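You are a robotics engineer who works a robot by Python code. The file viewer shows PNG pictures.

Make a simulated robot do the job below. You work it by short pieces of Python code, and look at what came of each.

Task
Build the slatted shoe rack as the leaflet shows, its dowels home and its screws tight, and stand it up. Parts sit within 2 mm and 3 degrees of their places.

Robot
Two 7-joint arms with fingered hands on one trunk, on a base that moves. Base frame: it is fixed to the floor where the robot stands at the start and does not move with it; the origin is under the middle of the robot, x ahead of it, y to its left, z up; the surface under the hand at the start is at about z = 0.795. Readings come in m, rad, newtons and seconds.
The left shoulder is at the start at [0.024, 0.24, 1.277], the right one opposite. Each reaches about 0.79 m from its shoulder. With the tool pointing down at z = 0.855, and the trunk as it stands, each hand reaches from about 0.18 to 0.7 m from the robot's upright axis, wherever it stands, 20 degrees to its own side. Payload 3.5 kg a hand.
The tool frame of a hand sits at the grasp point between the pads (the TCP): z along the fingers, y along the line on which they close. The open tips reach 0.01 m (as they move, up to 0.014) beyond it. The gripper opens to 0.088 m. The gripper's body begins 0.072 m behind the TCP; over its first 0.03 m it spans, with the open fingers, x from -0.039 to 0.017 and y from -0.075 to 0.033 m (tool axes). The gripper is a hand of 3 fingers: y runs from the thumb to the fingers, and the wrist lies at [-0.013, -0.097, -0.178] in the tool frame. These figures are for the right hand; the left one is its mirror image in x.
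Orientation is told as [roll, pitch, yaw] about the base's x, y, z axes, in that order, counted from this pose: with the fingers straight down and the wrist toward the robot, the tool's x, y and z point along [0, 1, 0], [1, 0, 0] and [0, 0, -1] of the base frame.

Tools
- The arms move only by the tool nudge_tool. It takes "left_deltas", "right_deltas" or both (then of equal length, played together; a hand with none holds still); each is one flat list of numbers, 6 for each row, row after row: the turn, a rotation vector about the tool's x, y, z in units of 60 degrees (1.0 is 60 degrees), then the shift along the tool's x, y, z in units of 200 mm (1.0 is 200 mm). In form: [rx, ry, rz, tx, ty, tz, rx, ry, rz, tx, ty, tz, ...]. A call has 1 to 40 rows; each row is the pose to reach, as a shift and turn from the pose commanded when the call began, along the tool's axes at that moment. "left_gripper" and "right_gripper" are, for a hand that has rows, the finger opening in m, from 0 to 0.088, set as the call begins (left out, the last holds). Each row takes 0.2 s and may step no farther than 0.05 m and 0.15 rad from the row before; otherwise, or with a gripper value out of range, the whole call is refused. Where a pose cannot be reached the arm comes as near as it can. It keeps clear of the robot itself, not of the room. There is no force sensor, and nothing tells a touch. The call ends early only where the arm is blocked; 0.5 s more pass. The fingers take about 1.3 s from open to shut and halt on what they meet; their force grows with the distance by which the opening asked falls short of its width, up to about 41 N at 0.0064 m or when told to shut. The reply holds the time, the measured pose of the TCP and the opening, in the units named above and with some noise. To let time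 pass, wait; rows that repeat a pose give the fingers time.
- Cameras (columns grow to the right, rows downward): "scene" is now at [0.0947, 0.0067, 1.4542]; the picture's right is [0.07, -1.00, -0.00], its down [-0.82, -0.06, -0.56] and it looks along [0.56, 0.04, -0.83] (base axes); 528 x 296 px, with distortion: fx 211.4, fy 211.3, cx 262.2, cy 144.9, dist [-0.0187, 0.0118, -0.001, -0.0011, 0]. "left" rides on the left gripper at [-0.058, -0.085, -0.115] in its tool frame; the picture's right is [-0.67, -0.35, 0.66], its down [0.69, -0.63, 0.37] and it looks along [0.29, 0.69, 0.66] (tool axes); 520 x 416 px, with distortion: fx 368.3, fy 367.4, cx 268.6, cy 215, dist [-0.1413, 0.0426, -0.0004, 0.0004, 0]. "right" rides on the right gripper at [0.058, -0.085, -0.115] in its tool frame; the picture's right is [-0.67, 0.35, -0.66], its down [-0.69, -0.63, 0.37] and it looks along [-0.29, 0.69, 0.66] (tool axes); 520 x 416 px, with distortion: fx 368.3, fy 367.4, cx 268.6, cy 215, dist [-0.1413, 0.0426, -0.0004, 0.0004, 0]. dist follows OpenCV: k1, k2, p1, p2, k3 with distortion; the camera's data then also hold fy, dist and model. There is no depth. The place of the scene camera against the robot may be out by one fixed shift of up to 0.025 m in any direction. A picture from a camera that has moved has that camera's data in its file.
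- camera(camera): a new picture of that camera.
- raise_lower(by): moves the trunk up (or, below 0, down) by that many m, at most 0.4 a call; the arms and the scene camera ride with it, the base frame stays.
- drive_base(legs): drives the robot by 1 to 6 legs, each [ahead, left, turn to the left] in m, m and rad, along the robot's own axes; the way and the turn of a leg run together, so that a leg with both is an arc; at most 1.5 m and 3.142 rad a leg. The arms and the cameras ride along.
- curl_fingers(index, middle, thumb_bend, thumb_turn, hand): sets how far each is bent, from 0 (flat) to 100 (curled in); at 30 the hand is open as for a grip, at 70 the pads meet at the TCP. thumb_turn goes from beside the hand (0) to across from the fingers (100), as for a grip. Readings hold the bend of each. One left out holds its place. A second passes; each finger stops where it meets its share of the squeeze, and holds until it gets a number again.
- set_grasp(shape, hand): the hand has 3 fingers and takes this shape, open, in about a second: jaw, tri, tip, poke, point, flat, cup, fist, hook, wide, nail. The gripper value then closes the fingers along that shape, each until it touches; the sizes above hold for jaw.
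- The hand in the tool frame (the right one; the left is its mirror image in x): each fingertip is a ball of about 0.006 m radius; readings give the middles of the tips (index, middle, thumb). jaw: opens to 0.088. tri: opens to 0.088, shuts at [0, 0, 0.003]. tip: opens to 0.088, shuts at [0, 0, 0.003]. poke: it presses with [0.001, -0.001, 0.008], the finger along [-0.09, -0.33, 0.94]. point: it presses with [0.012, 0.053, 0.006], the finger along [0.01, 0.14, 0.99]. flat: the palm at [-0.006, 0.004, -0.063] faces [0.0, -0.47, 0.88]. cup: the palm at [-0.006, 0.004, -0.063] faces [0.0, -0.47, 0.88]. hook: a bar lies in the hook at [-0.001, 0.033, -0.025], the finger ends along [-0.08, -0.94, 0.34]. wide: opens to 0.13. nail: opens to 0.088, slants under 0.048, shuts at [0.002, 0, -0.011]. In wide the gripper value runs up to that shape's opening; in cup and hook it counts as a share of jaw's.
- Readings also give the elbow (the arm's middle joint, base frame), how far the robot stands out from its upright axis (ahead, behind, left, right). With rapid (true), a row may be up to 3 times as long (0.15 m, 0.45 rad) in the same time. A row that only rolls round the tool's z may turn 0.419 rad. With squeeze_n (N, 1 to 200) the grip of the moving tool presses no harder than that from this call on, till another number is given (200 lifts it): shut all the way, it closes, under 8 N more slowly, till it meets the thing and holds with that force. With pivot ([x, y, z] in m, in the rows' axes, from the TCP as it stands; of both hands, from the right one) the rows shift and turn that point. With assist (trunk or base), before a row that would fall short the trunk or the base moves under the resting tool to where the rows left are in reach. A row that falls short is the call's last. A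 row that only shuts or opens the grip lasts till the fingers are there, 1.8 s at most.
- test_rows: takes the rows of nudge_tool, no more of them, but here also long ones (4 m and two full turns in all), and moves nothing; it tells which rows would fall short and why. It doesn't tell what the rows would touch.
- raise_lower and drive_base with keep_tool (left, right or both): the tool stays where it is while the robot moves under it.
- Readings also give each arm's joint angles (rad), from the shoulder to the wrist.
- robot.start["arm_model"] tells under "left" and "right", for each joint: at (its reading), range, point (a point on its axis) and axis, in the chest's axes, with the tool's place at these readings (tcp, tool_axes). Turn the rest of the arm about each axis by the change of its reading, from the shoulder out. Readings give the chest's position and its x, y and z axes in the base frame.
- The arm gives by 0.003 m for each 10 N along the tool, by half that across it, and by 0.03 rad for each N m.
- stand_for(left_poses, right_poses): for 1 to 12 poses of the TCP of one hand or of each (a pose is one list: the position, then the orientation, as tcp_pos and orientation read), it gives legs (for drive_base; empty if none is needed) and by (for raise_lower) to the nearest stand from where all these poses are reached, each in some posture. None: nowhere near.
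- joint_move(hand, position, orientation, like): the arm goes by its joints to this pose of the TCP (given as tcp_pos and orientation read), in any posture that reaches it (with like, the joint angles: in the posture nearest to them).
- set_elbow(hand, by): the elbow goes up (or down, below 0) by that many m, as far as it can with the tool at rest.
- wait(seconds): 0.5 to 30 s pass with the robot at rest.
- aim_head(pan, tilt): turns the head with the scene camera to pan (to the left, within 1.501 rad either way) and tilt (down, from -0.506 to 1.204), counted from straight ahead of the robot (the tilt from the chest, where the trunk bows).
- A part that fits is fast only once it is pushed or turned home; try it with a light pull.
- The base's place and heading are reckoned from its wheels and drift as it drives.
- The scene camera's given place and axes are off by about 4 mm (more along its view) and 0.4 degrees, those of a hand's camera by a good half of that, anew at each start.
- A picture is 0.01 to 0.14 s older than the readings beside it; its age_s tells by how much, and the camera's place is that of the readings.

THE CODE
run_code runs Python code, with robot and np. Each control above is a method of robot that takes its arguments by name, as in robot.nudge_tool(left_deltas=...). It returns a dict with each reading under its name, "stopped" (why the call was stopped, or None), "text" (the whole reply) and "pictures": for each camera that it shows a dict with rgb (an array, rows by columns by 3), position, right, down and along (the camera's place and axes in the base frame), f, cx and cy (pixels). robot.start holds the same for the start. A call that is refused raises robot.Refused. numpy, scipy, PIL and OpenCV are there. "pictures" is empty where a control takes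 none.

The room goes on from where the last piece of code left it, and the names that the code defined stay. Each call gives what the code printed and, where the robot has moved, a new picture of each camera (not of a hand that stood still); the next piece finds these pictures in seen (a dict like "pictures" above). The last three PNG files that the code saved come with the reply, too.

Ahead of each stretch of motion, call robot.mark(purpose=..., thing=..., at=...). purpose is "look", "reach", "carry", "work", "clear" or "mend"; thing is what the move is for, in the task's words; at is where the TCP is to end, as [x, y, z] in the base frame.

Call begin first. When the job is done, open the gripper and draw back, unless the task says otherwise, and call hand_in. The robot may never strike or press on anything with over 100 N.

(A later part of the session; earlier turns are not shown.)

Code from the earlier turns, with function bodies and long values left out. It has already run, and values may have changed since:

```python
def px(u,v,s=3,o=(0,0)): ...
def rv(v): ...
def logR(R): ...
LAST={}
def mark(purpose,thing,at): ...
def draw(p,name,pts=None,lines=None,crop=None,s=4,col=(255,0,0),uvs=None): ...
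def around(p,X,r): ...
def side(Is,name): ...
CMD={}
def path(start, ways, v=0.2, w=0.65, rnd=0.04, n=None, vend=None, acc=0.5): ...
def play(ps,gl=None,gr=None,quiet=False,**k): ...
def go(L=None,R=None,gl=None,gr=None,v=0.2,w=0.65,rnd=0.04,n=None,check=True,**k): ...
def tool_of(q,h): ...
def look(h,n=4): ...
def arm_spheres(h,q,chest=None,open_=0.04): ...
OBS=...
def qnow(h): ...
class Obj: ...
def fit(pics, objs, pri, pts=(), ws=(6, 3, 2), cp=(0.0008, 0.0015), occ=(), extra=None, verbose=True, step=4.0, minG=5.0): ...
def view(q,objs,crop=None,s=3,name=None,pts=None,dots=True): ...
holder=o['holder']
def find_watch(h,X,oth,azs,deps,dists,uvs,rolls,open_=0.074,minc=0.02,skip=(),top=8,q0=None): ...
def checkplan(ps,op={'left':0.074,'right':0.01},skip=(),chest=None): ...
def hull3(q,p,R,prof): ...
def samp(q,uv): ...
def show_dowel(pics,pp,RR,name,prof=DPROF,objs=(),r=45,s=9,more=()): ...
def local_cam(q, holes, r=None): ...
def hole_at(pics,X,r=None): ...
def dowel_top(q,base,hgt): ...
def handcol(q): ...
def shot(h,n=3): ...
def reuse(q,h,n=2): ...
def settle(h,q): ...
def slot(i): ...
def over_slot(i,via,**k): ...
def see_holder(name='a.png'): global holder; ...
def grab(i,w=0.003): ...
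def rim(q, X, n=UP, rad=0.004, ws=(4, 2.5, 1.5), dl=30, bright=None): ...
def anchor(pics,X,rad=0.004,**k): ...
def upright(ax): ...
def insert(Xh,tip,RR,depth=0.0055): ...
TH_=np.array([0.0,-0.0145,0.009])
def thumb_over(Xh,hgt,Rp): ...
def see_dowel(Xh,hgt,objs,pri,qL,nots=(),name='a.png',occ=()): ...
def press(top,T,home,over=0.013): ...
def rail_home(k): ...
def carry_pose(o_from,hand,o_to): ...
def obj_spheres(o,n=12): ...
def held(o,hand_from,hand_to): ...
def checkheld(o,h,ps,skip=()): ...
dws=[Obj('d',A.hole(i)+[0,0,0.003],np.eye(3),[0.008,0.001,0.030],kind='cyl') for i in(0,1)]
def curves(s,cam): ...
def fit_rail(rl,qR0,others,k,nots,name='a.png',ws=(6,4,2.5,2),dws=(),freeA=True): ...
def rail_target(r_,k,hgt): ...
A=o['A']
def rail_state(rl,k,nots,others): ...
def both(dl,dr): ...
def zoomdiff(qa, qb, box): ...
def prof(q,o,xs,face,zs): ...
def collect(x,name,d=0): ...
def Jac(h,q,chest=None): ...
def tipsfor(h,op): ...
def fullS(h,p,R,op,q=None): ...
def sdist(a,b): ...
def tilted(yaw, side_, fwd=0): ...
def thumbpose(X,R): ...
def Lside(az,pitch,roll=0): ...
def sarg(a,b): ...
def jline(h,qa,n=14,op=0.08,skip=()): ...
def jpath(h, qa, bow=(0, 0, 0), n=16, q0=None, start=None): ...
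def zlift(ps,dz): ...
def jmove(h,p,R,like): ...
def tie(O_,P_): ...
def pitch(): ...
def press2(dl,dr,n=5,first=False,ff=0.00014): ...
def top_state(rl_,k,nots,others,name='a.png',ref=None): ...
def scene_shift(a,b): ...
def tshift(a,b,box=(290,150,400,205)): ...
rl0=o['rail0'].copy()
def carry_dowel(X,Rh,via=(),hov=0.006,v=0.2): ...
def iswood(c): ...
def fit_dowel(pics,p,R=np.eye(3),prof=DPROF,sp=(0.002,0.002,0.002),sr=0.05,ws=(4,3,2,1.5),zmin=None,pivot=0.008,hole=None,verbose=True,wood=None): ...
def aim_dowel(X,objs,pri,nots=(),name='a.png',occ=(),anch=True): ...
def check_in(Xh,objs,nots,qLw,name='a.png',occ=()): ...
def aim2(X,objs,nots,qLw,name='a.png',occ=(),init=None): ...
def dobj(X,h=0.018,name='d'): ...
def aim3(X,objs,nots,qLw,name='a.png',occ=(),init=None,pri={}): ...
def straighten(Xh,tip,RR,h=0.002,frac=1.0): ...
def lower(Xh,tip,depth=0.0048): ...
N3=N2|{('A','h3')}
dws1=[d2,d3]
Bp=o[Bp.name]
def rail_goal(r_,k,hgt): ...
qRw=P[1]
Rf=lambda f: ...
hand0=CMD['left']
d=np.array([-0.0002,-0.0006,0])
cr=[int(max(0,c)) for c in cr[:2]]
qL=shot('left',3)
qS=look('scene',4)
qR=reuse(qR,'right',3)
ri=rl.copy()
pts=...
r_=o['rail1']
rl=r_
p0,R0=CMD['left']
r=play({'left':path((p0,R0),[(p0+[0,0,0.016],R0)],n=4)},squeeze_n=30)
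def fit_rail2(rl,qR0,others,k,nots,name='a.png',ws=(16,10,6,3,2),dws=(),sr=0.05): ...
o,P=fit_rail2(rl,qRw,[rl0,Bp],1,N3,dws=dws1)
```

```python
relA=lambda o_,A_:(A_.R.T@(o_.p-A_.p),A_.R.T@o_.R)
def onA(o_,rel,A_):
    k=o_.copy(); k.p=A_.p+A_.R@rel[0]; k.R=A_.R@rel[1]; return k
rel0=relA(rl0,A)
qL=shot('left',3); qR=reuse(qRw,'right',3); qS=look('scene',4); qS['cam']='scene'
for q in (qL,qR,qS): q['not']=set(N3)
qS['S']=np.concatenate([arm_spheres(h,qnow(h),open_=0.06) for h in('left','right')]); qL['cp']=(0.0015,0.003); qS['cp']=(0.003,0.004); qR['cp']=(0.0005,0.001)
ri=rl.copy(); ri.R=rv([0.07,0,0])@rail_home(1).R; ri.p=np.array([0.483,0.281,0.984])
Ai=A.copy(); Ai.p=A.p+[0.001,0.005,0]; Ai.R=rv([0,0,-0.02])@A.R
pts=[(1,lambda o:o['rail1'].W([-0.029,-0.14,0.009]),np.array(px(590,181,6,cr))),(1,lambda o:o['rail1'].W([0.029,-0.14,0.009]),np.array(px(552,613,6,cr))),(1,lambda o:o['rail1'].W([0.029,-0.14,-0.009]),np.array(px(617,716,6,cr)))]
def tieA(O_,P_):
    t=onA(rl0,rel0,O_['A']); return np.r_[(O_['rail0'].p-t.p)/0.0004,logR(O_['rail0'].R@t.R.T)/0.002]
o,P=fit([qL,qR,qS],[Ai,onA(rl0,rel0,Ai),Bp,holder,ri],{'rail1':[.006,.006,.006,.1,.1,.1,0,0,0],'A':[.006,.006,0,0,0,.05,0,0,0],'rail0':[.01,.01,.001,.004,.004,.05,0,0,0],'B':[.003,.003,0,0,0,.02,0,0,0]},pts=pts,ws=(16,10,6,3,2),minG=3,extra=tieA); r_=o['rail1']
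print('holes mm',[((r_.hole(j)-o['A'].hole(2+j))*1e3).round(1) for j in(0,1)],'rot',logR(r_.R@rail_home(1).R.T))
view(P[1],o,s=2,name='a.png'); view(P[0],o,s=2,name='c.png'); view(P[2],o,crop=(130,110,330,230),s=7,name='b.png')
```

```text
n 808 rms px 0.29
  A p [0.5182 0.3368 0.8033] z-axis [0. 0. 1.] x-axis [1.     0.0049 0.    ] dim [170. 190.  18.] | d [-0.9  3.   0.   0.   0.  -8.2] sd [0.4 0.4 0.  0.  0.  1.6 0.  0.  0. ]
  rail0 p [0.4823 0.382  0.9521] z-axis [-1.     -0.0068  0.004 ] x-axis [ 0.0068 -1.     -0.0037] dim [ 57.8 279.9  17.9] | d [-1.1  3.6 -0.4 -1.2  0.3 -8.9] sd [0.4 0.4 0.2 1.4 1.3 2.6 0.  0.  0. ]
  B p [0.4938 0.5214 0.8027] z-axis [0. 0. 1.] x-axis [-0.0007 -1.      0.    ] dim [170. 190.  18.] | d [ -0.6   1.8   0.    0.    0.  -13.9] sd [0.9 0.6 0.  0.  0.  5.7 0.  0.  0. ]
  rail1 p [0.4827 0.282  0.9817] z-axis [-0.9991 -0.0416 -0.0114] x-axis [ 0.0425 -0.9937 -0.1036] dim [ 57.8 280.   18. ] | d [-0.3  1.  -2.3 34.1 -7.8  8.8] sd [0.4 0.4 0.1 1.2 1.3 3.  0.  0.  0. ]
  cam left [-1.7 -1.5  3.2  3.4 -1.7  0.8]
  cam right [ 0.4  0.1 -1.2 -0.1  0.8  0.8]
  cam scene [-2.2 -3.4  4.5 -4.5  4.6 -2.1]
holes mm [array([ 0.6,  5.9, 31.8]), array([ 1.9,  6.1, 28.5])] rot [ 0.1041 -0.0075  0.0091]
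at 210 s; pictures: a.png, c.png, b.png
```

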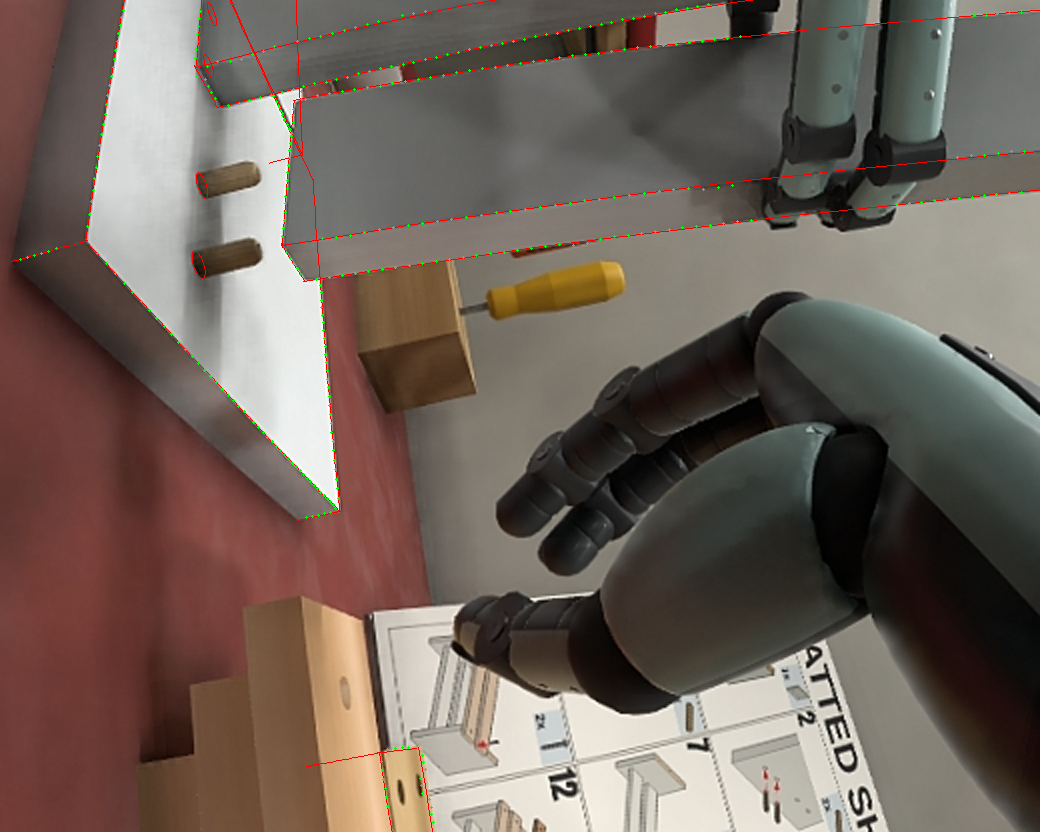

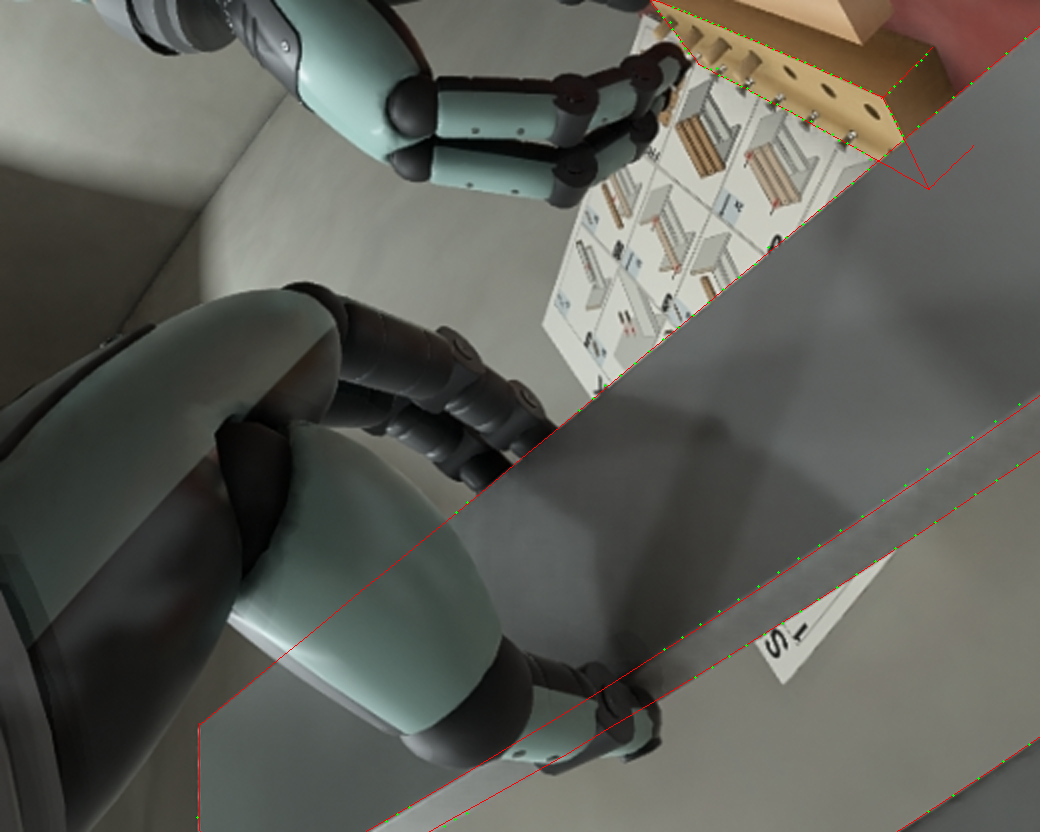

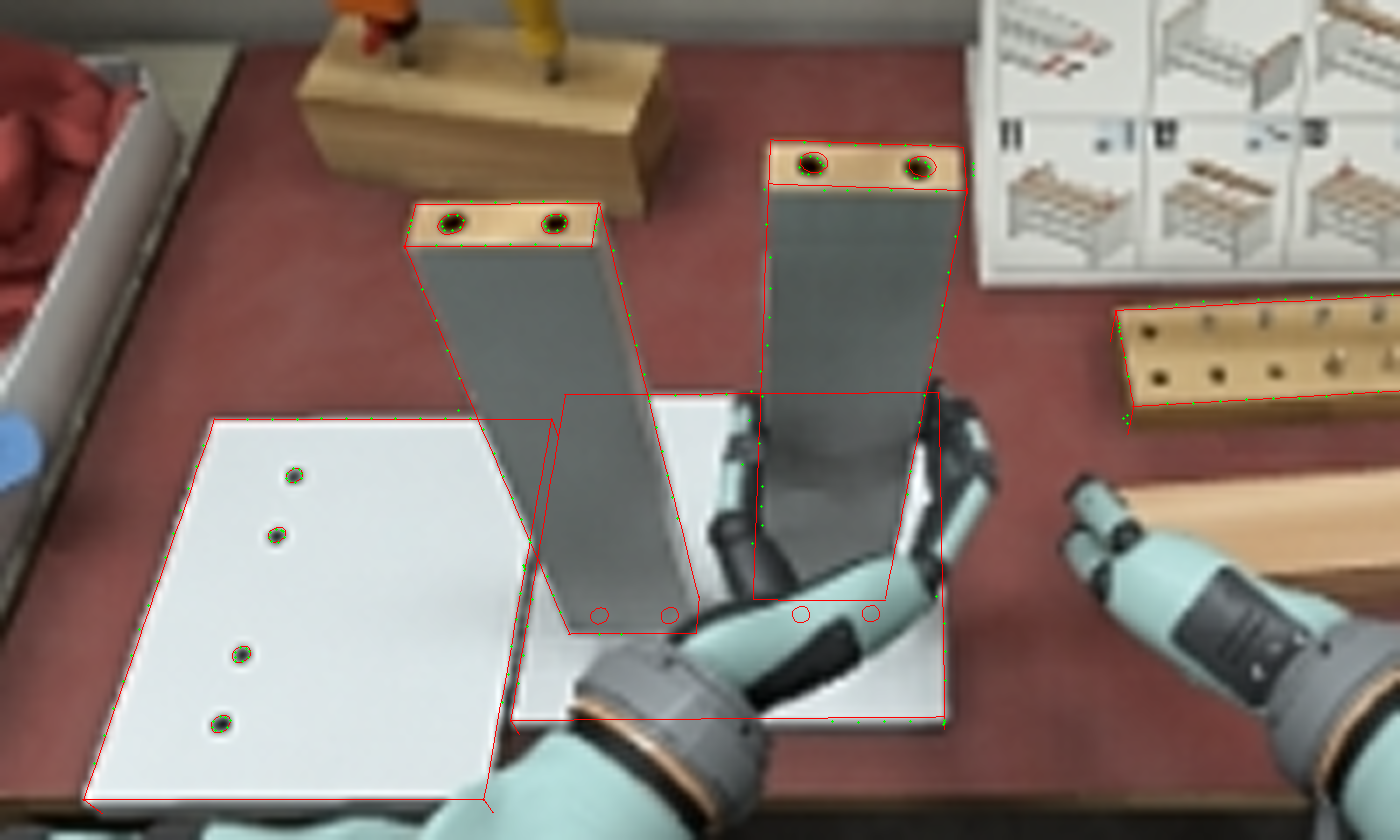

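```python
A=o['A']; Bp=o['B']; rl0=onA(rl0,rel0,A); OBS['A']=A.box(); OBS['B']=Bp.box(); OBS['rail0']=rl0.box(); qRw=P[1]
dws1=[Obj('d',A.hole(j)+[0,0,0.003],np.eye(3),dws[0].dim,[],kind='cyl') for j in(2,3)]
rl=r_; settle('left',P[0]); p0,R0=CMD['left']; d=(rail_home(1).p-rl.p)*[1,1,0]; Q=rv([0,0,-0.03])
r=play({'left':path((p0,R0),[(p0+d,Q@R0)],n=5)},squeeze_n=14); print(r['left_fingertips'])
ri=rl.copy(); ri.p=rl.p+d; ri.R=rv([0.05,0,0])@rail_home(1).R
qL=shot('left',2); draw(qL,'b.png',s=2); draw(reuse(qRw,'right',2),'a.png',crop=cr+[cr[0]+170,cr[1]+170],s=6)
```

```text
left true-cmd mm [ 0.6  0.7 -4.9] mrad [ 3.2 -0.   0.2]
left n 5 at [0.4794 0.2953 0.9833] err mm [1.3 4.8 1. ] rot [-0.     0.003  0.008] grip 0.0486 q [ 0.53  0.68 -1.38  2.04 -0.82 -1.    0.46]
["left joints allow a turn about the tool's z of: [4.712, -1.92]"]
[[-0.0055, 0.0316, 0.0031], [0.009, 0.0323, 0.0038], [-0.0022, -0.0328, 0.0024]]
at 212 s; pictures: scene, left, b.png, a.png
```

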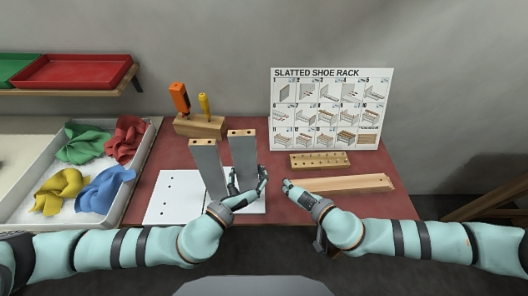

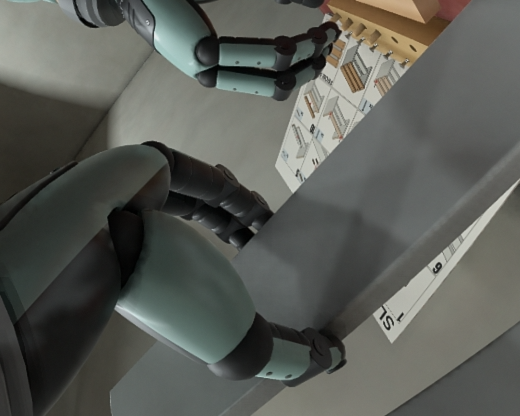

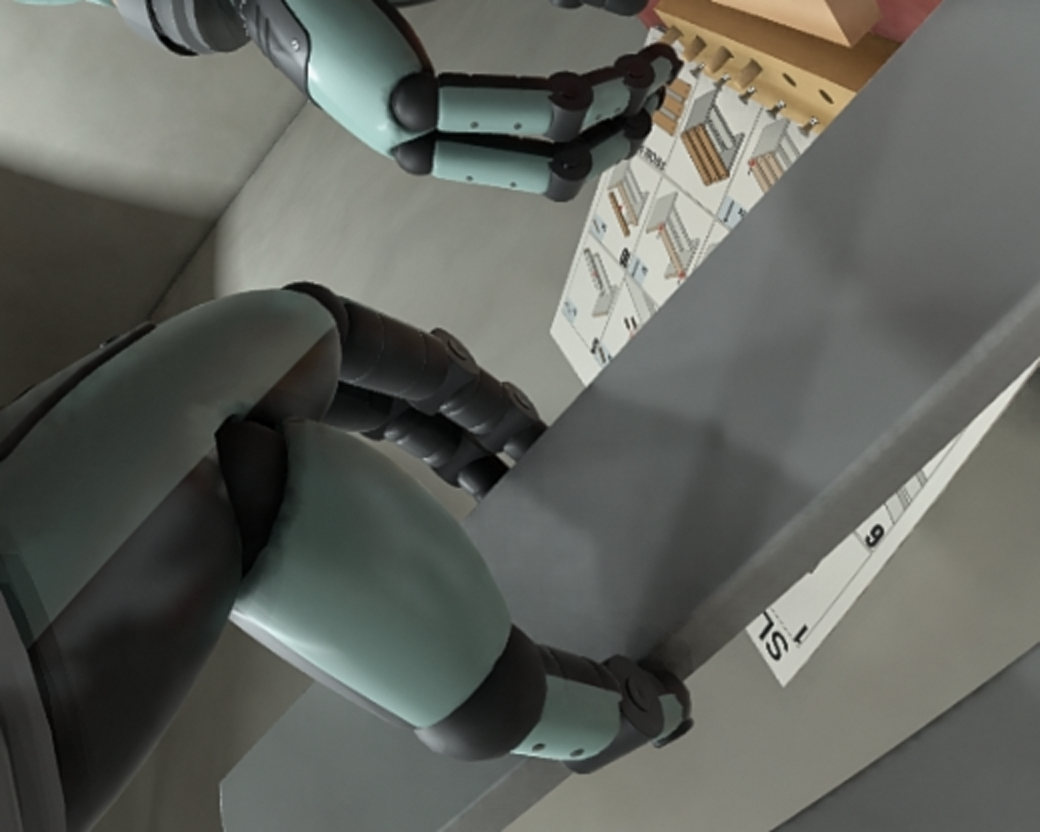

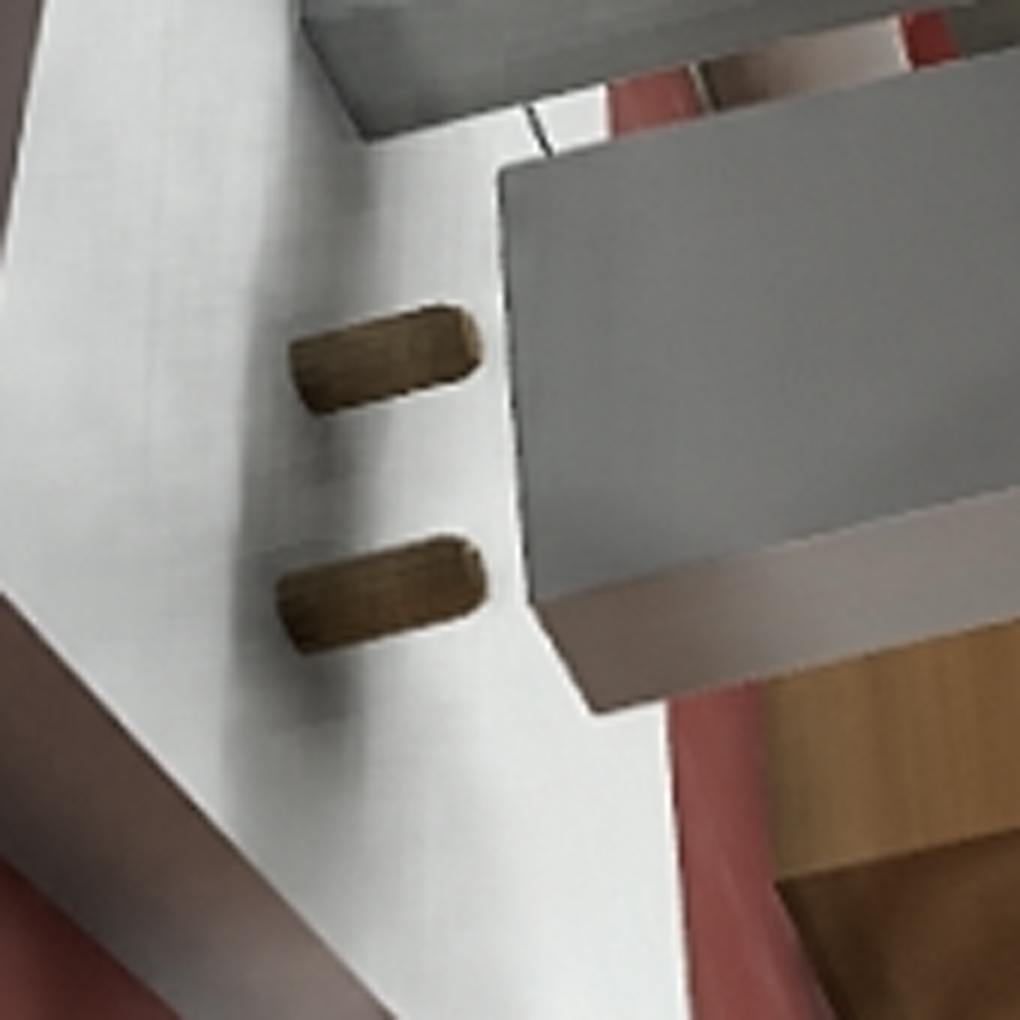

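```python
ri=rl.copy(); ri.p=rl.p+d-[0,0,0.003]; ri.R=rv([-0.03,0.03,0])@rail_home(1).R
o,P=fit_rail2(ri,qRw,[rl0,Bp],1,N3,dws=dws1,ws=(10,7,5,3,2)); view(P[0],o,s=2,name='b.png')
```

```text
n 644 rms px 0.26
  rail1 p [0.4826 0.2907 0.9782] z-axis [-0.9994 -0.0167  0.0301] x-axis [ 0.0177 -0.9993  0.0326] dim [ 57.8 280.   18. ] | d [ 0.2  0.1 -0.5 -2.8 -0.1 12.3] sd [0.1 0.1 0.1 1.4 1.4 3.  0.  0.  0. ]
  cam left [ 0.2 -0.2  3.9  3.1 -2.9  2.5]
  cam right [-0.3 -0.1  0.4 -1.1  0.5  0.9]
  cam scene [-2.2 -2.9  6.4 -2.7  3.5 -4.5]
holes mm [array([-4.2, -4.6, 25.5]), array([-3.8, -4.6, 26.5])] rot [-0.033   0.0297  0.0123]
at 212 s; pictures: a.png, b.png
```

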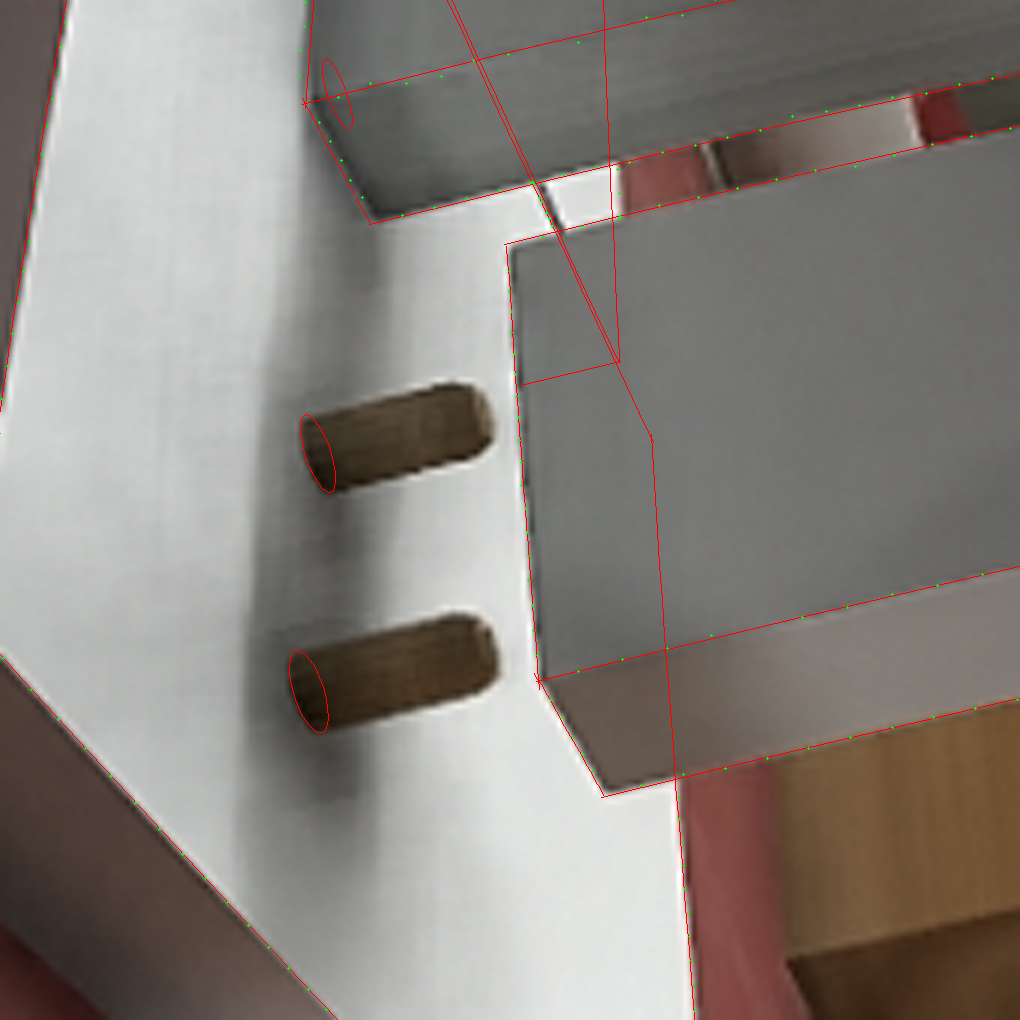

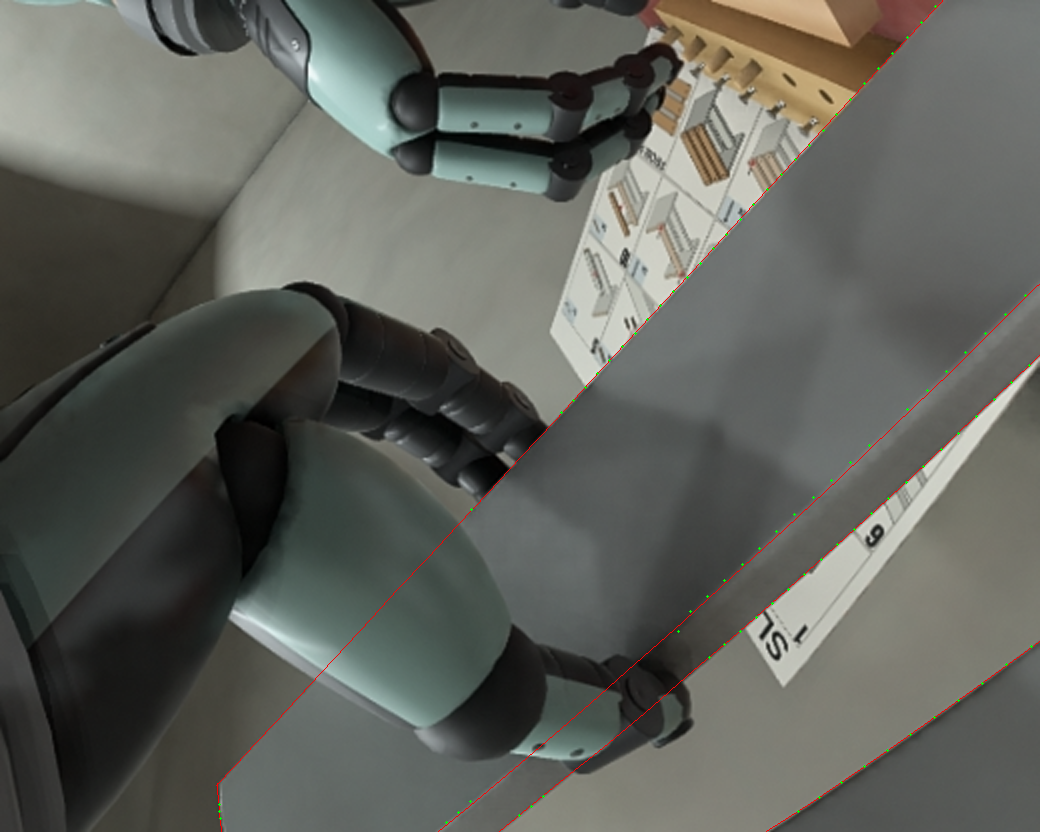

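```python
rl=o['rail1']; settle('left',P[0]); hand0=CMD['left']
tg=carry_pose(rl,hand0,rail_goal(rl,1,0.021)); mark('carry','second rail',tg[0]-[0,0,0.008])
go(L=[tg],n=4,quiet=True)
rl=held(rl,hand0,CMD['left'])
o,P=fit_rail2(rl,qRw,[rl0,Bp],1,N3,ws=(6,4,3,2),dws=dws1)
```

```text
left true-cmd mm [ 0.8 -0.   1. ] mrad [2.3 3.5 4. ]
["left joints allow a turn about the tool's z of: [4.712, -1.92]"]
n 562 rms px 0.25
  rail1 p [0.4828 0.291  0.9736] z-axis [-0.9999  0.0087 -0.0074] x-axis [-0.0086 -0.9998 -0.0176] dim [ 57.8 280.   18. ] | d [  0.4   0.4   0.3  17.6  -7.5 -13.6] sd [0.4 0.4 0.2 2.1 2.1 4.1 0.  0.  0. ]
  cam left [ 0.7  0.6  0.  -0.2  0.2  1.2]
  cam right [-0.3 -0.2  0.4 -1.1  0.4  0.5]
  cam scene [-1.8 -2.7  6.  -2.4  3.2 -4.1]
holes mm [array([ 1.7,  2.9, 21.6]), array([ 1.2,  2.9, 21. ])] rot [ 0.0176 -0.0075 -0.0136]
at 213 s; pictures: scene, left, a.png
```

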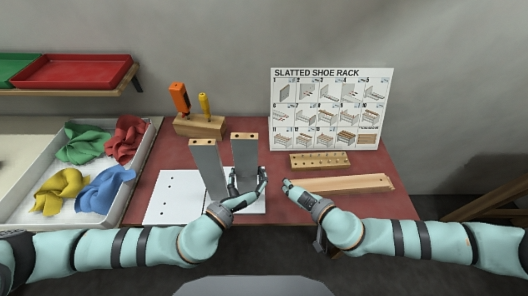

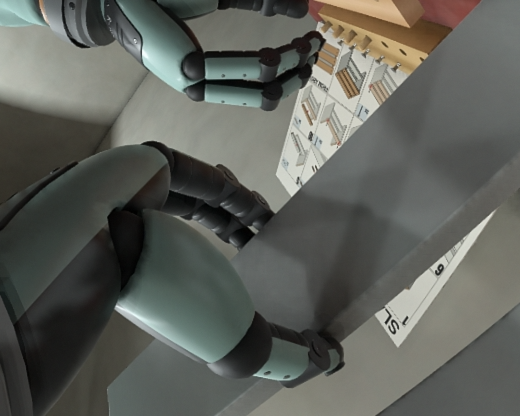

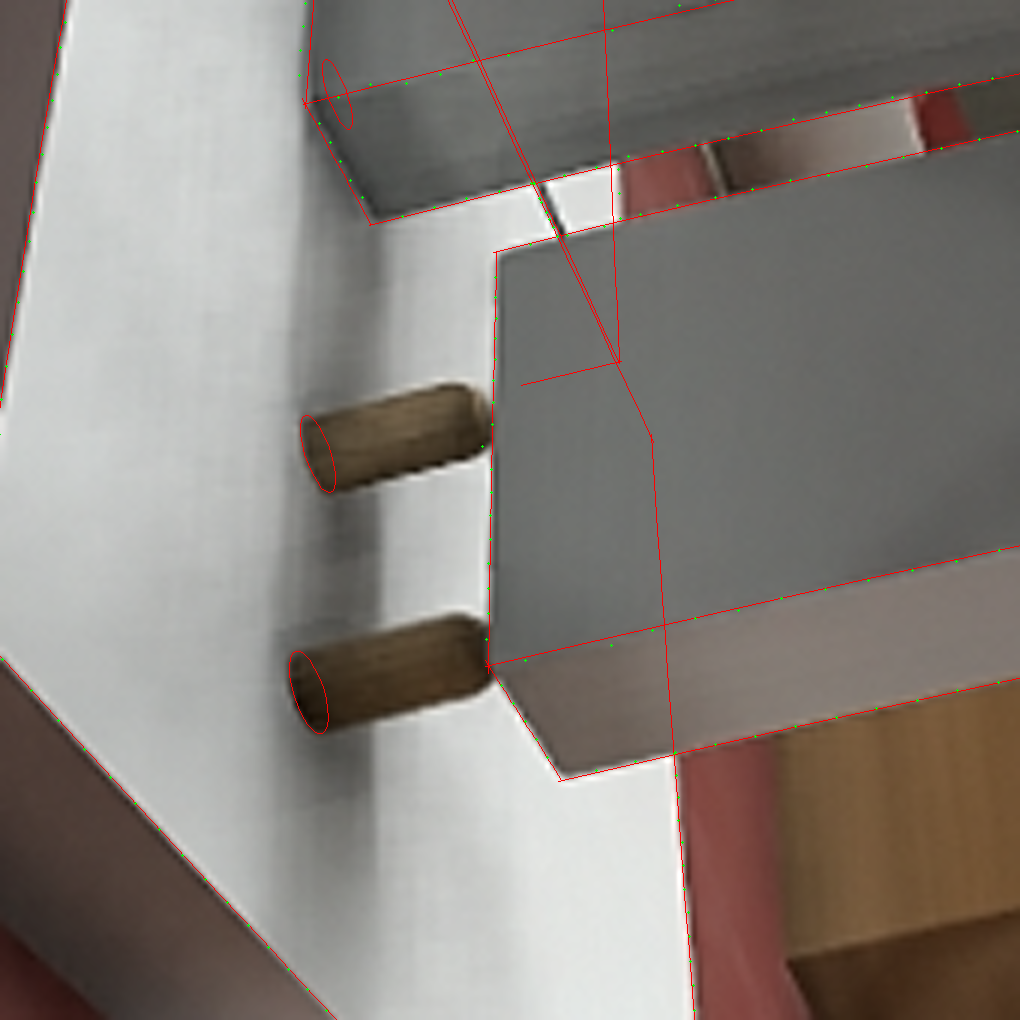

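```python
rl=o['rail1']; p0,R0=CMD['left']; d=np.array([-0.0012,-0.0029,-0.0008])
go(L=[(p0+d,R0)],n=3,quiet=True); print(LAST['left_fingertips'])
rl.p=rl.p+d
o,P=fit_rail2(rl,qRw,[rl0,Bp],1,N3,ws=(5,3,2),dws=dws1,sr=0.02)
```

```text
["left joints allow a turn about the tool's z of: [4.712, -1.92]"]
[[-0.0053, 0.0323, 0.0027], [0.009, 0.0323, 0.0038], [0.0003, -0.033, 0.002]]
n 642 rms px 0.26
  rail1 p [0.4814 0.2877 0.9729] z-axis [-1.     -0.0016 -0.009 ] x-axis [ 0.0018 -0.9999 -0.0145] dim [ 57.8 280.   18. ] | d [-0.2 -0.4  0.1 -3.1 -1.6 10.3] sd [0.1 0.1 0.1 1.4 1.5 2.8 0.  0.  0. ]
  cam left [ 1.4 -0.3  4.   3.2 -1.9  0.1]
  cam right [-0.3 -0.1  0.4 -1.   0.4  0.7]
  cam scene [-2.1 -2.8  6.8 -2.8  3.3 -4. ]
holes mm [array([ 0.3, -0.9, 20.8]), array([ 0.2, -0.9, 20.3])] rot [ 0.0146 -0.009  -0.0032]
at 214 s; pictures: scene, left, a.png
```

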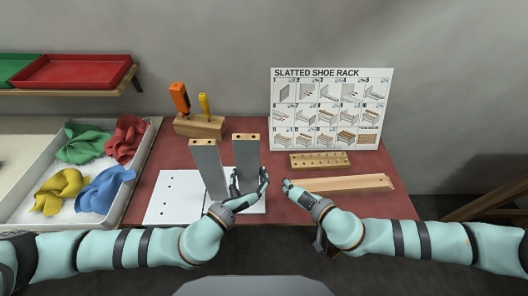

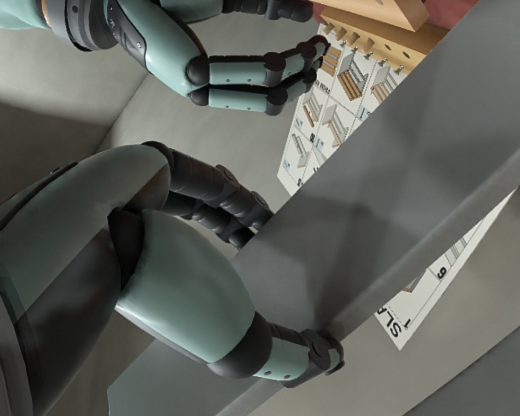

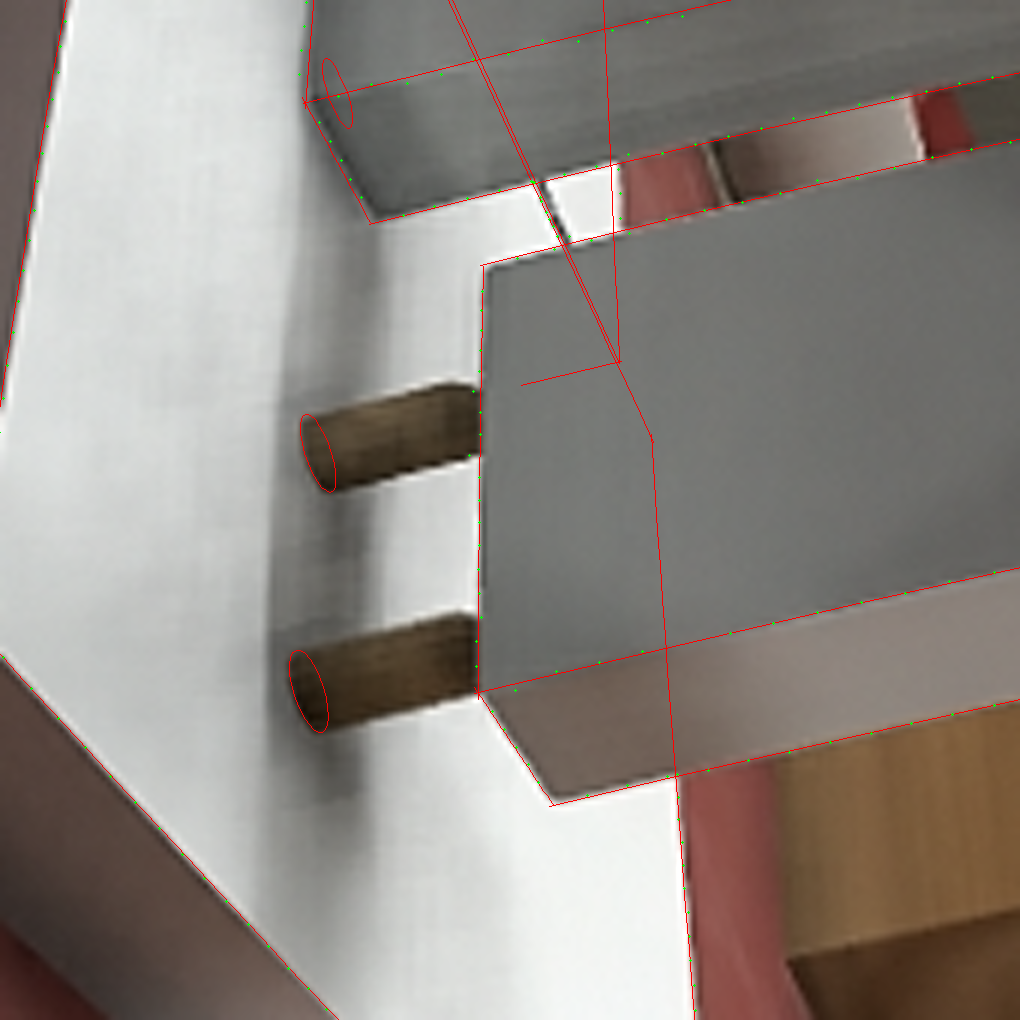

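```python
rl=o['rail1']; p0,R0=CMD['left']; d=np.array([0,0.0007,0]); mark('work','second rail',p0+d-[0,0,0.0065])
play({'left':[(p0+d-[0,0,z],R0) for z in(0.0003,0.0013,0.0025,0.0038,0.0051,0.0065)]},quiet=True); print(LAST['left_fingertips'])
rl.p=rl.p+d-[0,0,0.005]
o,P=fit_rail2(rl,qRw,[rl0,Bp],1,N3,ws=(7,5,3,2),dws=dws1,sr=0.02)
```

```text
["left joints allow a turn about the tool's z of: [4.712, -1.92]"]
[[-0.0053, 0.0323, 0.0027], [0.009, 0.0323, 0.0038], [0.0003, -0.033, 0.002]]
n 638 rms px 0.26
  rail1 p [0.4825 0.2882 0.9678] z-axis [-1.     -0.0041  0.0025] x-axis [ 0.004  -0.9999 -0.0137] dim [ 57.8 280.   18. ] | d [ 1.1 -0.2 -0.1 -0.9 11.5  2.4] sd [0.1 0.1 0.1 1.4 1.5 2.9 0.  0.  0. ]
  cam left [ 0.6 -1.1  4.   3.2 -2.1  0.9]
  cam right [-0.3 -0.2  0.4 -0.9  0.5  0.4]
  cam scene [-2.  -3.   6.8 -2.9  3.2 -4.1]
holes mm [array([-0.3, -0.5, 15.7]), array([-0.3, -0.5, 15.2])] rot [ 0.0137  0.0025 -0.0008]
at 215 s; pictures: scene, left, a.png
```

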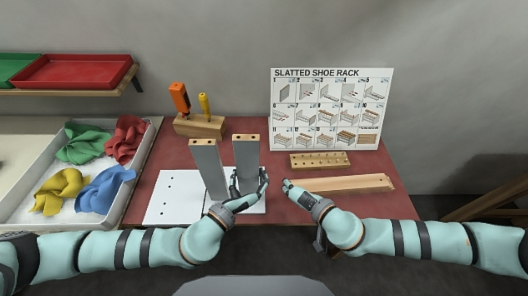

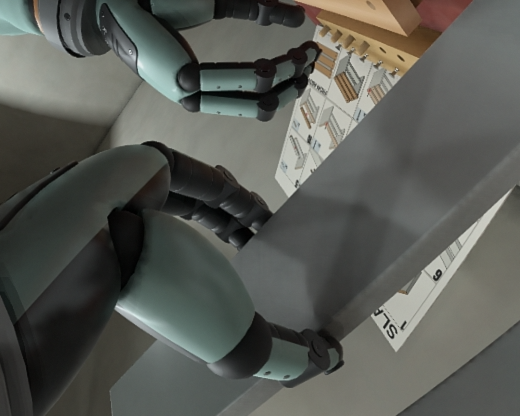

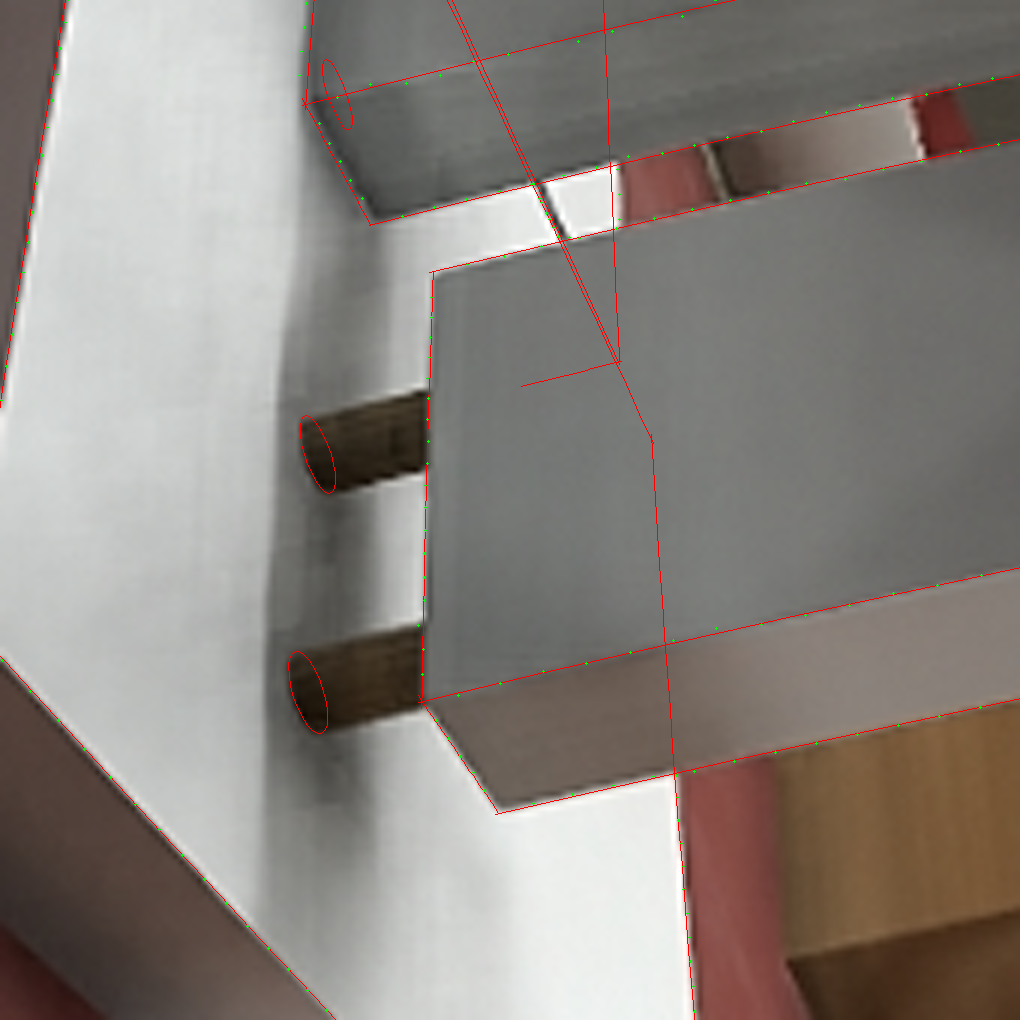

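```python
rl=o['rail1']; settle('left',P[0]); hand0=CMD['left']; OBS['rail1']=rl.box()
tg=carry_pose(rl,hand0,rail_goal(rl,1,0.0105)); 
r1e=rail_goal(rl,1,0.0135); tops1=sorted([r1e.W([x,0.14,0]) for x in(-0.016,0.016)],key=lambda a:-a[1])
pr,Rr=thumbpose(tops1[1],tilted(20,0)); p0,R0=CMD['right']; dR=logR(Rr@R0.T)
pR=path(CMD['right'],[(np.array([0.48,0.17,1.04]),rv(0.6*dR)@R0),(np.array([0.49,0.215,1.15]),Rr),(pr+[0,-0.005,0.02],Rr),(pr+[0,0,0.009],Rr)],rnd=0.04,v=0.2)
pL=path(CMD['left'],[tg],n=5); pL+=[pL[-1]]*(len(pR)-5)
ps={'left':pL,'right':pR}; checkplan(ps,op={'left':0.058,'right':0.016})
```

```text
left true-cmd mm [ 1.3  0.1 -0.4] mrad [ 3.9  1.4 -0.1]
left ik err 0.0001 max dq [0.   0.   0.   0.01 0.02 0.   0.02] end [ 0.52  0.65 -1.41  1.94 -0.94 -0.97  0.52] [(-1, 'ra'), (-2, 'ra'), (-2, 'ra'), (-3, 'ra'), (-3, 'ra'), (-3, 'ra'), (-3, 'ra'), (-3, 'ra'), (-3, 'ra'), (-3, 'ra'), (-3, 'ra'), (-3, 'ra')]
right ik err 0.0001 max dq [0.14 0.11 0.08 0.12 0.31 0.16 0.12] end [ 1.39  0.65 -1.12  2.06  1.5  -1.85  1.87] [(40, 'ot'), (34, 'ot'), (41, 'ot'), (54, 'ot'), (58, 'ra'), (54, 'ra'), (46, 'ra'), (40, 'ra'), (35, 'ra'), (24, 'ra'), (14, 'ra'), (7, 'ra')]
every row is in reach
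at 215 s; pictures: scene
```

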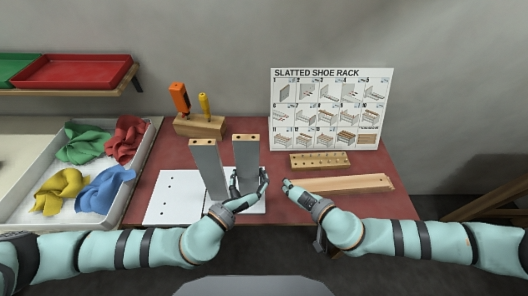

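```python
mark('reach','second rail',pr)
play(ps); print(LAST['left_fingertips'])
def top_fit(rl_,k,others,nots,name='a.png',sz=0.003):
    qR=shot('right',3); qR['not']=set(nots); qR['cp']=(0.003,0.005); qS=look('scene',2); qS['cam']='scene'; qS['not']=set(nots); qS['cp']=(0.004,0.005)
    qS['S']=np.concatenate([arm_spheres(h,qnow(h),open_=0.06) for h in('left','right')])
    o,P=fit([qR,qS],[A]+others+[rl_],{rl_.name:[.002,.002,sz,.01,.01,.005,0,0,0]},ws=(14,8,5,3,2),minG=3,verbose=False); r_=o[rl_.name]
    a=tool_of(P[0],'right'); tp=sorted([r_.W([x,0.14,0]) for x in(-0.016,0.016)],key=lambda a:-a[1])
    print('  holes mm',[((r_.hole(j)-A.hole(2*k+j))*1e3).round(2) for j in(0,1)],'rot',logR(r_.R@rail_home(k).R.T),'thumb-hole',((a[0]+a[1]@TH_-tp[1])*1e3).round(1))
    view(P[0],o,s=2,name=name); return o,P,tp
o,P,tp=top_fit(r1e,1,[rl0,Bp,holder],N3)
```

```text
left n 12 at [0.477  0.2938 0.971 ] err mm [-1.7  3.2  5.3] rot [-0.003 -0.002 -0.002] grip 0.0497 q [ 0.52  0.67 -1.4   1.97 -0.94 -0.97  0.51]
right n 12 at [0.4902 0.283  1.1248] err mm [-5.9  3.4  1. ] rot [ 0.003 -0.009 -0.   ] grip 0.0169 q [ 1.42  0.65 -1.14  2.09  1.5  -1.85  1.92]
["left joints allow a turn about the tool's z of: [4.712, -1.92]", "right joints allow a turn about the tool's z of: [1.396, -2.443]"]
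[[-0.0037, 0.0318, 0.0028], [0.0102, 0.0324, 0.0042], [0.0009, -0.0332, 0.0024]]
  holes mm [array([-3.47,  0.86, 13.11]), array([-3.45,  0.86, 13.01])] rot [0.0028 0.0101 0.0006] thumb-hole [-3.8 -0.7 10.6]
at 218 s; pictures: scene, right, left, a.png
```

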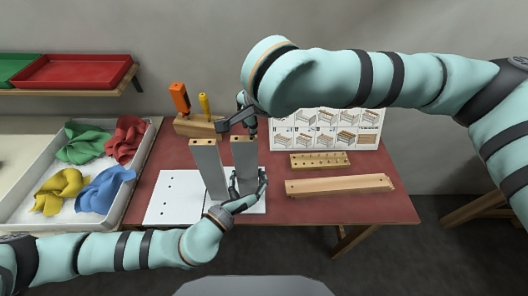

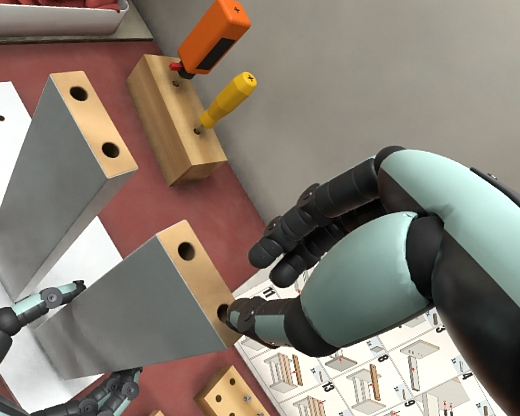

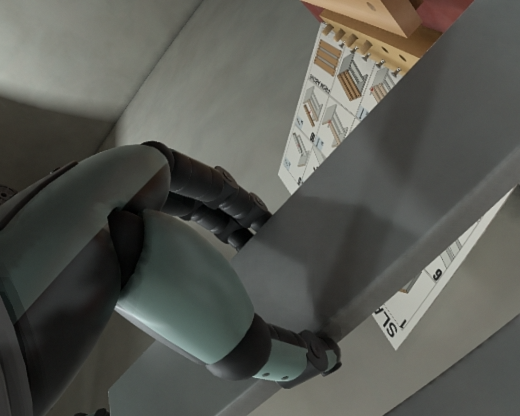

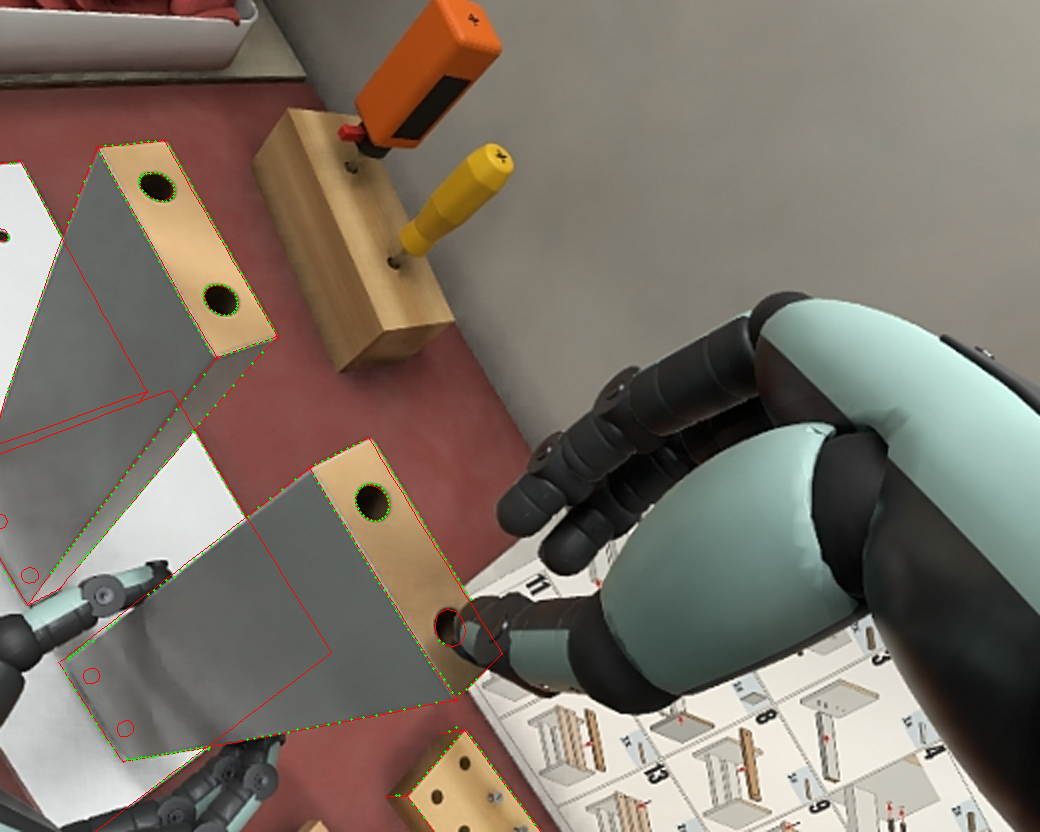

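```python
q=reuse(P[0],'right',6); c2=(0,290,120,410)
side([draw(q,None,crop=c2,s=8),view(P[0],o,crop=c2,s=8)],'a.png')
qL=shot('left',3); qL['not']=set(N3); qL['cp']=(0.003,0.005); q['not']=set(N3); q['cp']=(0.003,0.005)
qS=look('scene',4); qS['cam']='scene'; qS['not']=set(N3); qS['cp']=(0.004,0.005); qS['S']=np.concatenate([arm_spheres(h,qnow(h),open_=0.06) for h in('left','right')])
o2,P2=fit([q,qS,qL],[A,rl0,Bp,holder,o['rail1']],{'rail1':[.002,.002,.003,.01,.01,.005,0,0,0],'A':[.004,.004,0,0,0,.03,0,0,0],'rail0':[.01,.01,.001,.004,.004,.05,0,0,0],'B':[.002,.002,0,0,0,.02,0,0,0]},ws=(6,4,3,2),minG=3,extra=tieA)
print([((o2['rail1'].hole(j)-o2['A'].hole(2+j))*1e3).round(2) for j in(0,1)])
view(P2[1],o2,crop=(130,110,330,230),s=7,name='b.png')
```

```text
n 869 rms px 0.28
  A p [0.5164 0.3362 0.8033] z-axis [0. 0. 1.] x-axis [1.     0.0003 0.    ] dim [170. 190.  18.] | d [-1.7 -0.6  0.   0.   0.  -4.6] sd [0.5 0.4 0.  0.  0.  3.2 0.  0.  0. ]
  rail0 p [0.4817 0.3814 0.9527] z-axis [-1.     -0.003   0.0029] x-axis [ 0.003  -1.     -0.0048] dim [ 57.8 279.9  17.9] | d [-1.3 -0.2  0.1 -0.1 -0.9 -4.5] sd [0.6 0.4 0.3 1.2 1.4 2.8 0.  0.  0. ]
  B p [0.4932 0.521  0.8027] z-axis [0. 0. 1.] x-axis [ 0.0001 -1.      0.    ] dim [170. 190.  18.] | d [-0.6 -0.4  0.   0.   0.   0.8] sd [0.9 0.6 0.  0.  0.  4.9 0.  0.  0. ]
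  rail1 p [0.4806 0.2903 0.9663] z-axis [-0.9999 -0.0125 -0.0036] x-axis [ 0.0125 -0.9999  0.0014] dim [ 57.8 280.   18. ] | d [  0.3  -0.7   0.9  -4.2 -13.7   7. ] sd [0.5 0.4 0.5 1.2 1.5 2.7 0.  0.  0. ]
  cam right [-0.8  0.9 -1.1  2.   1.3 -0.6]
  cam scene [-2.7 -2.5  5.8 -4.1  5.3 -2.4]
  cam left [ 0.1 -1.5  2.7  4.1 -1.9  1.1]
[array([ 0.49, -0.01, 13.97]), array([ 0.88, -0.  , 14.01])]
at 218 s; pictures: a.png, b.png
```

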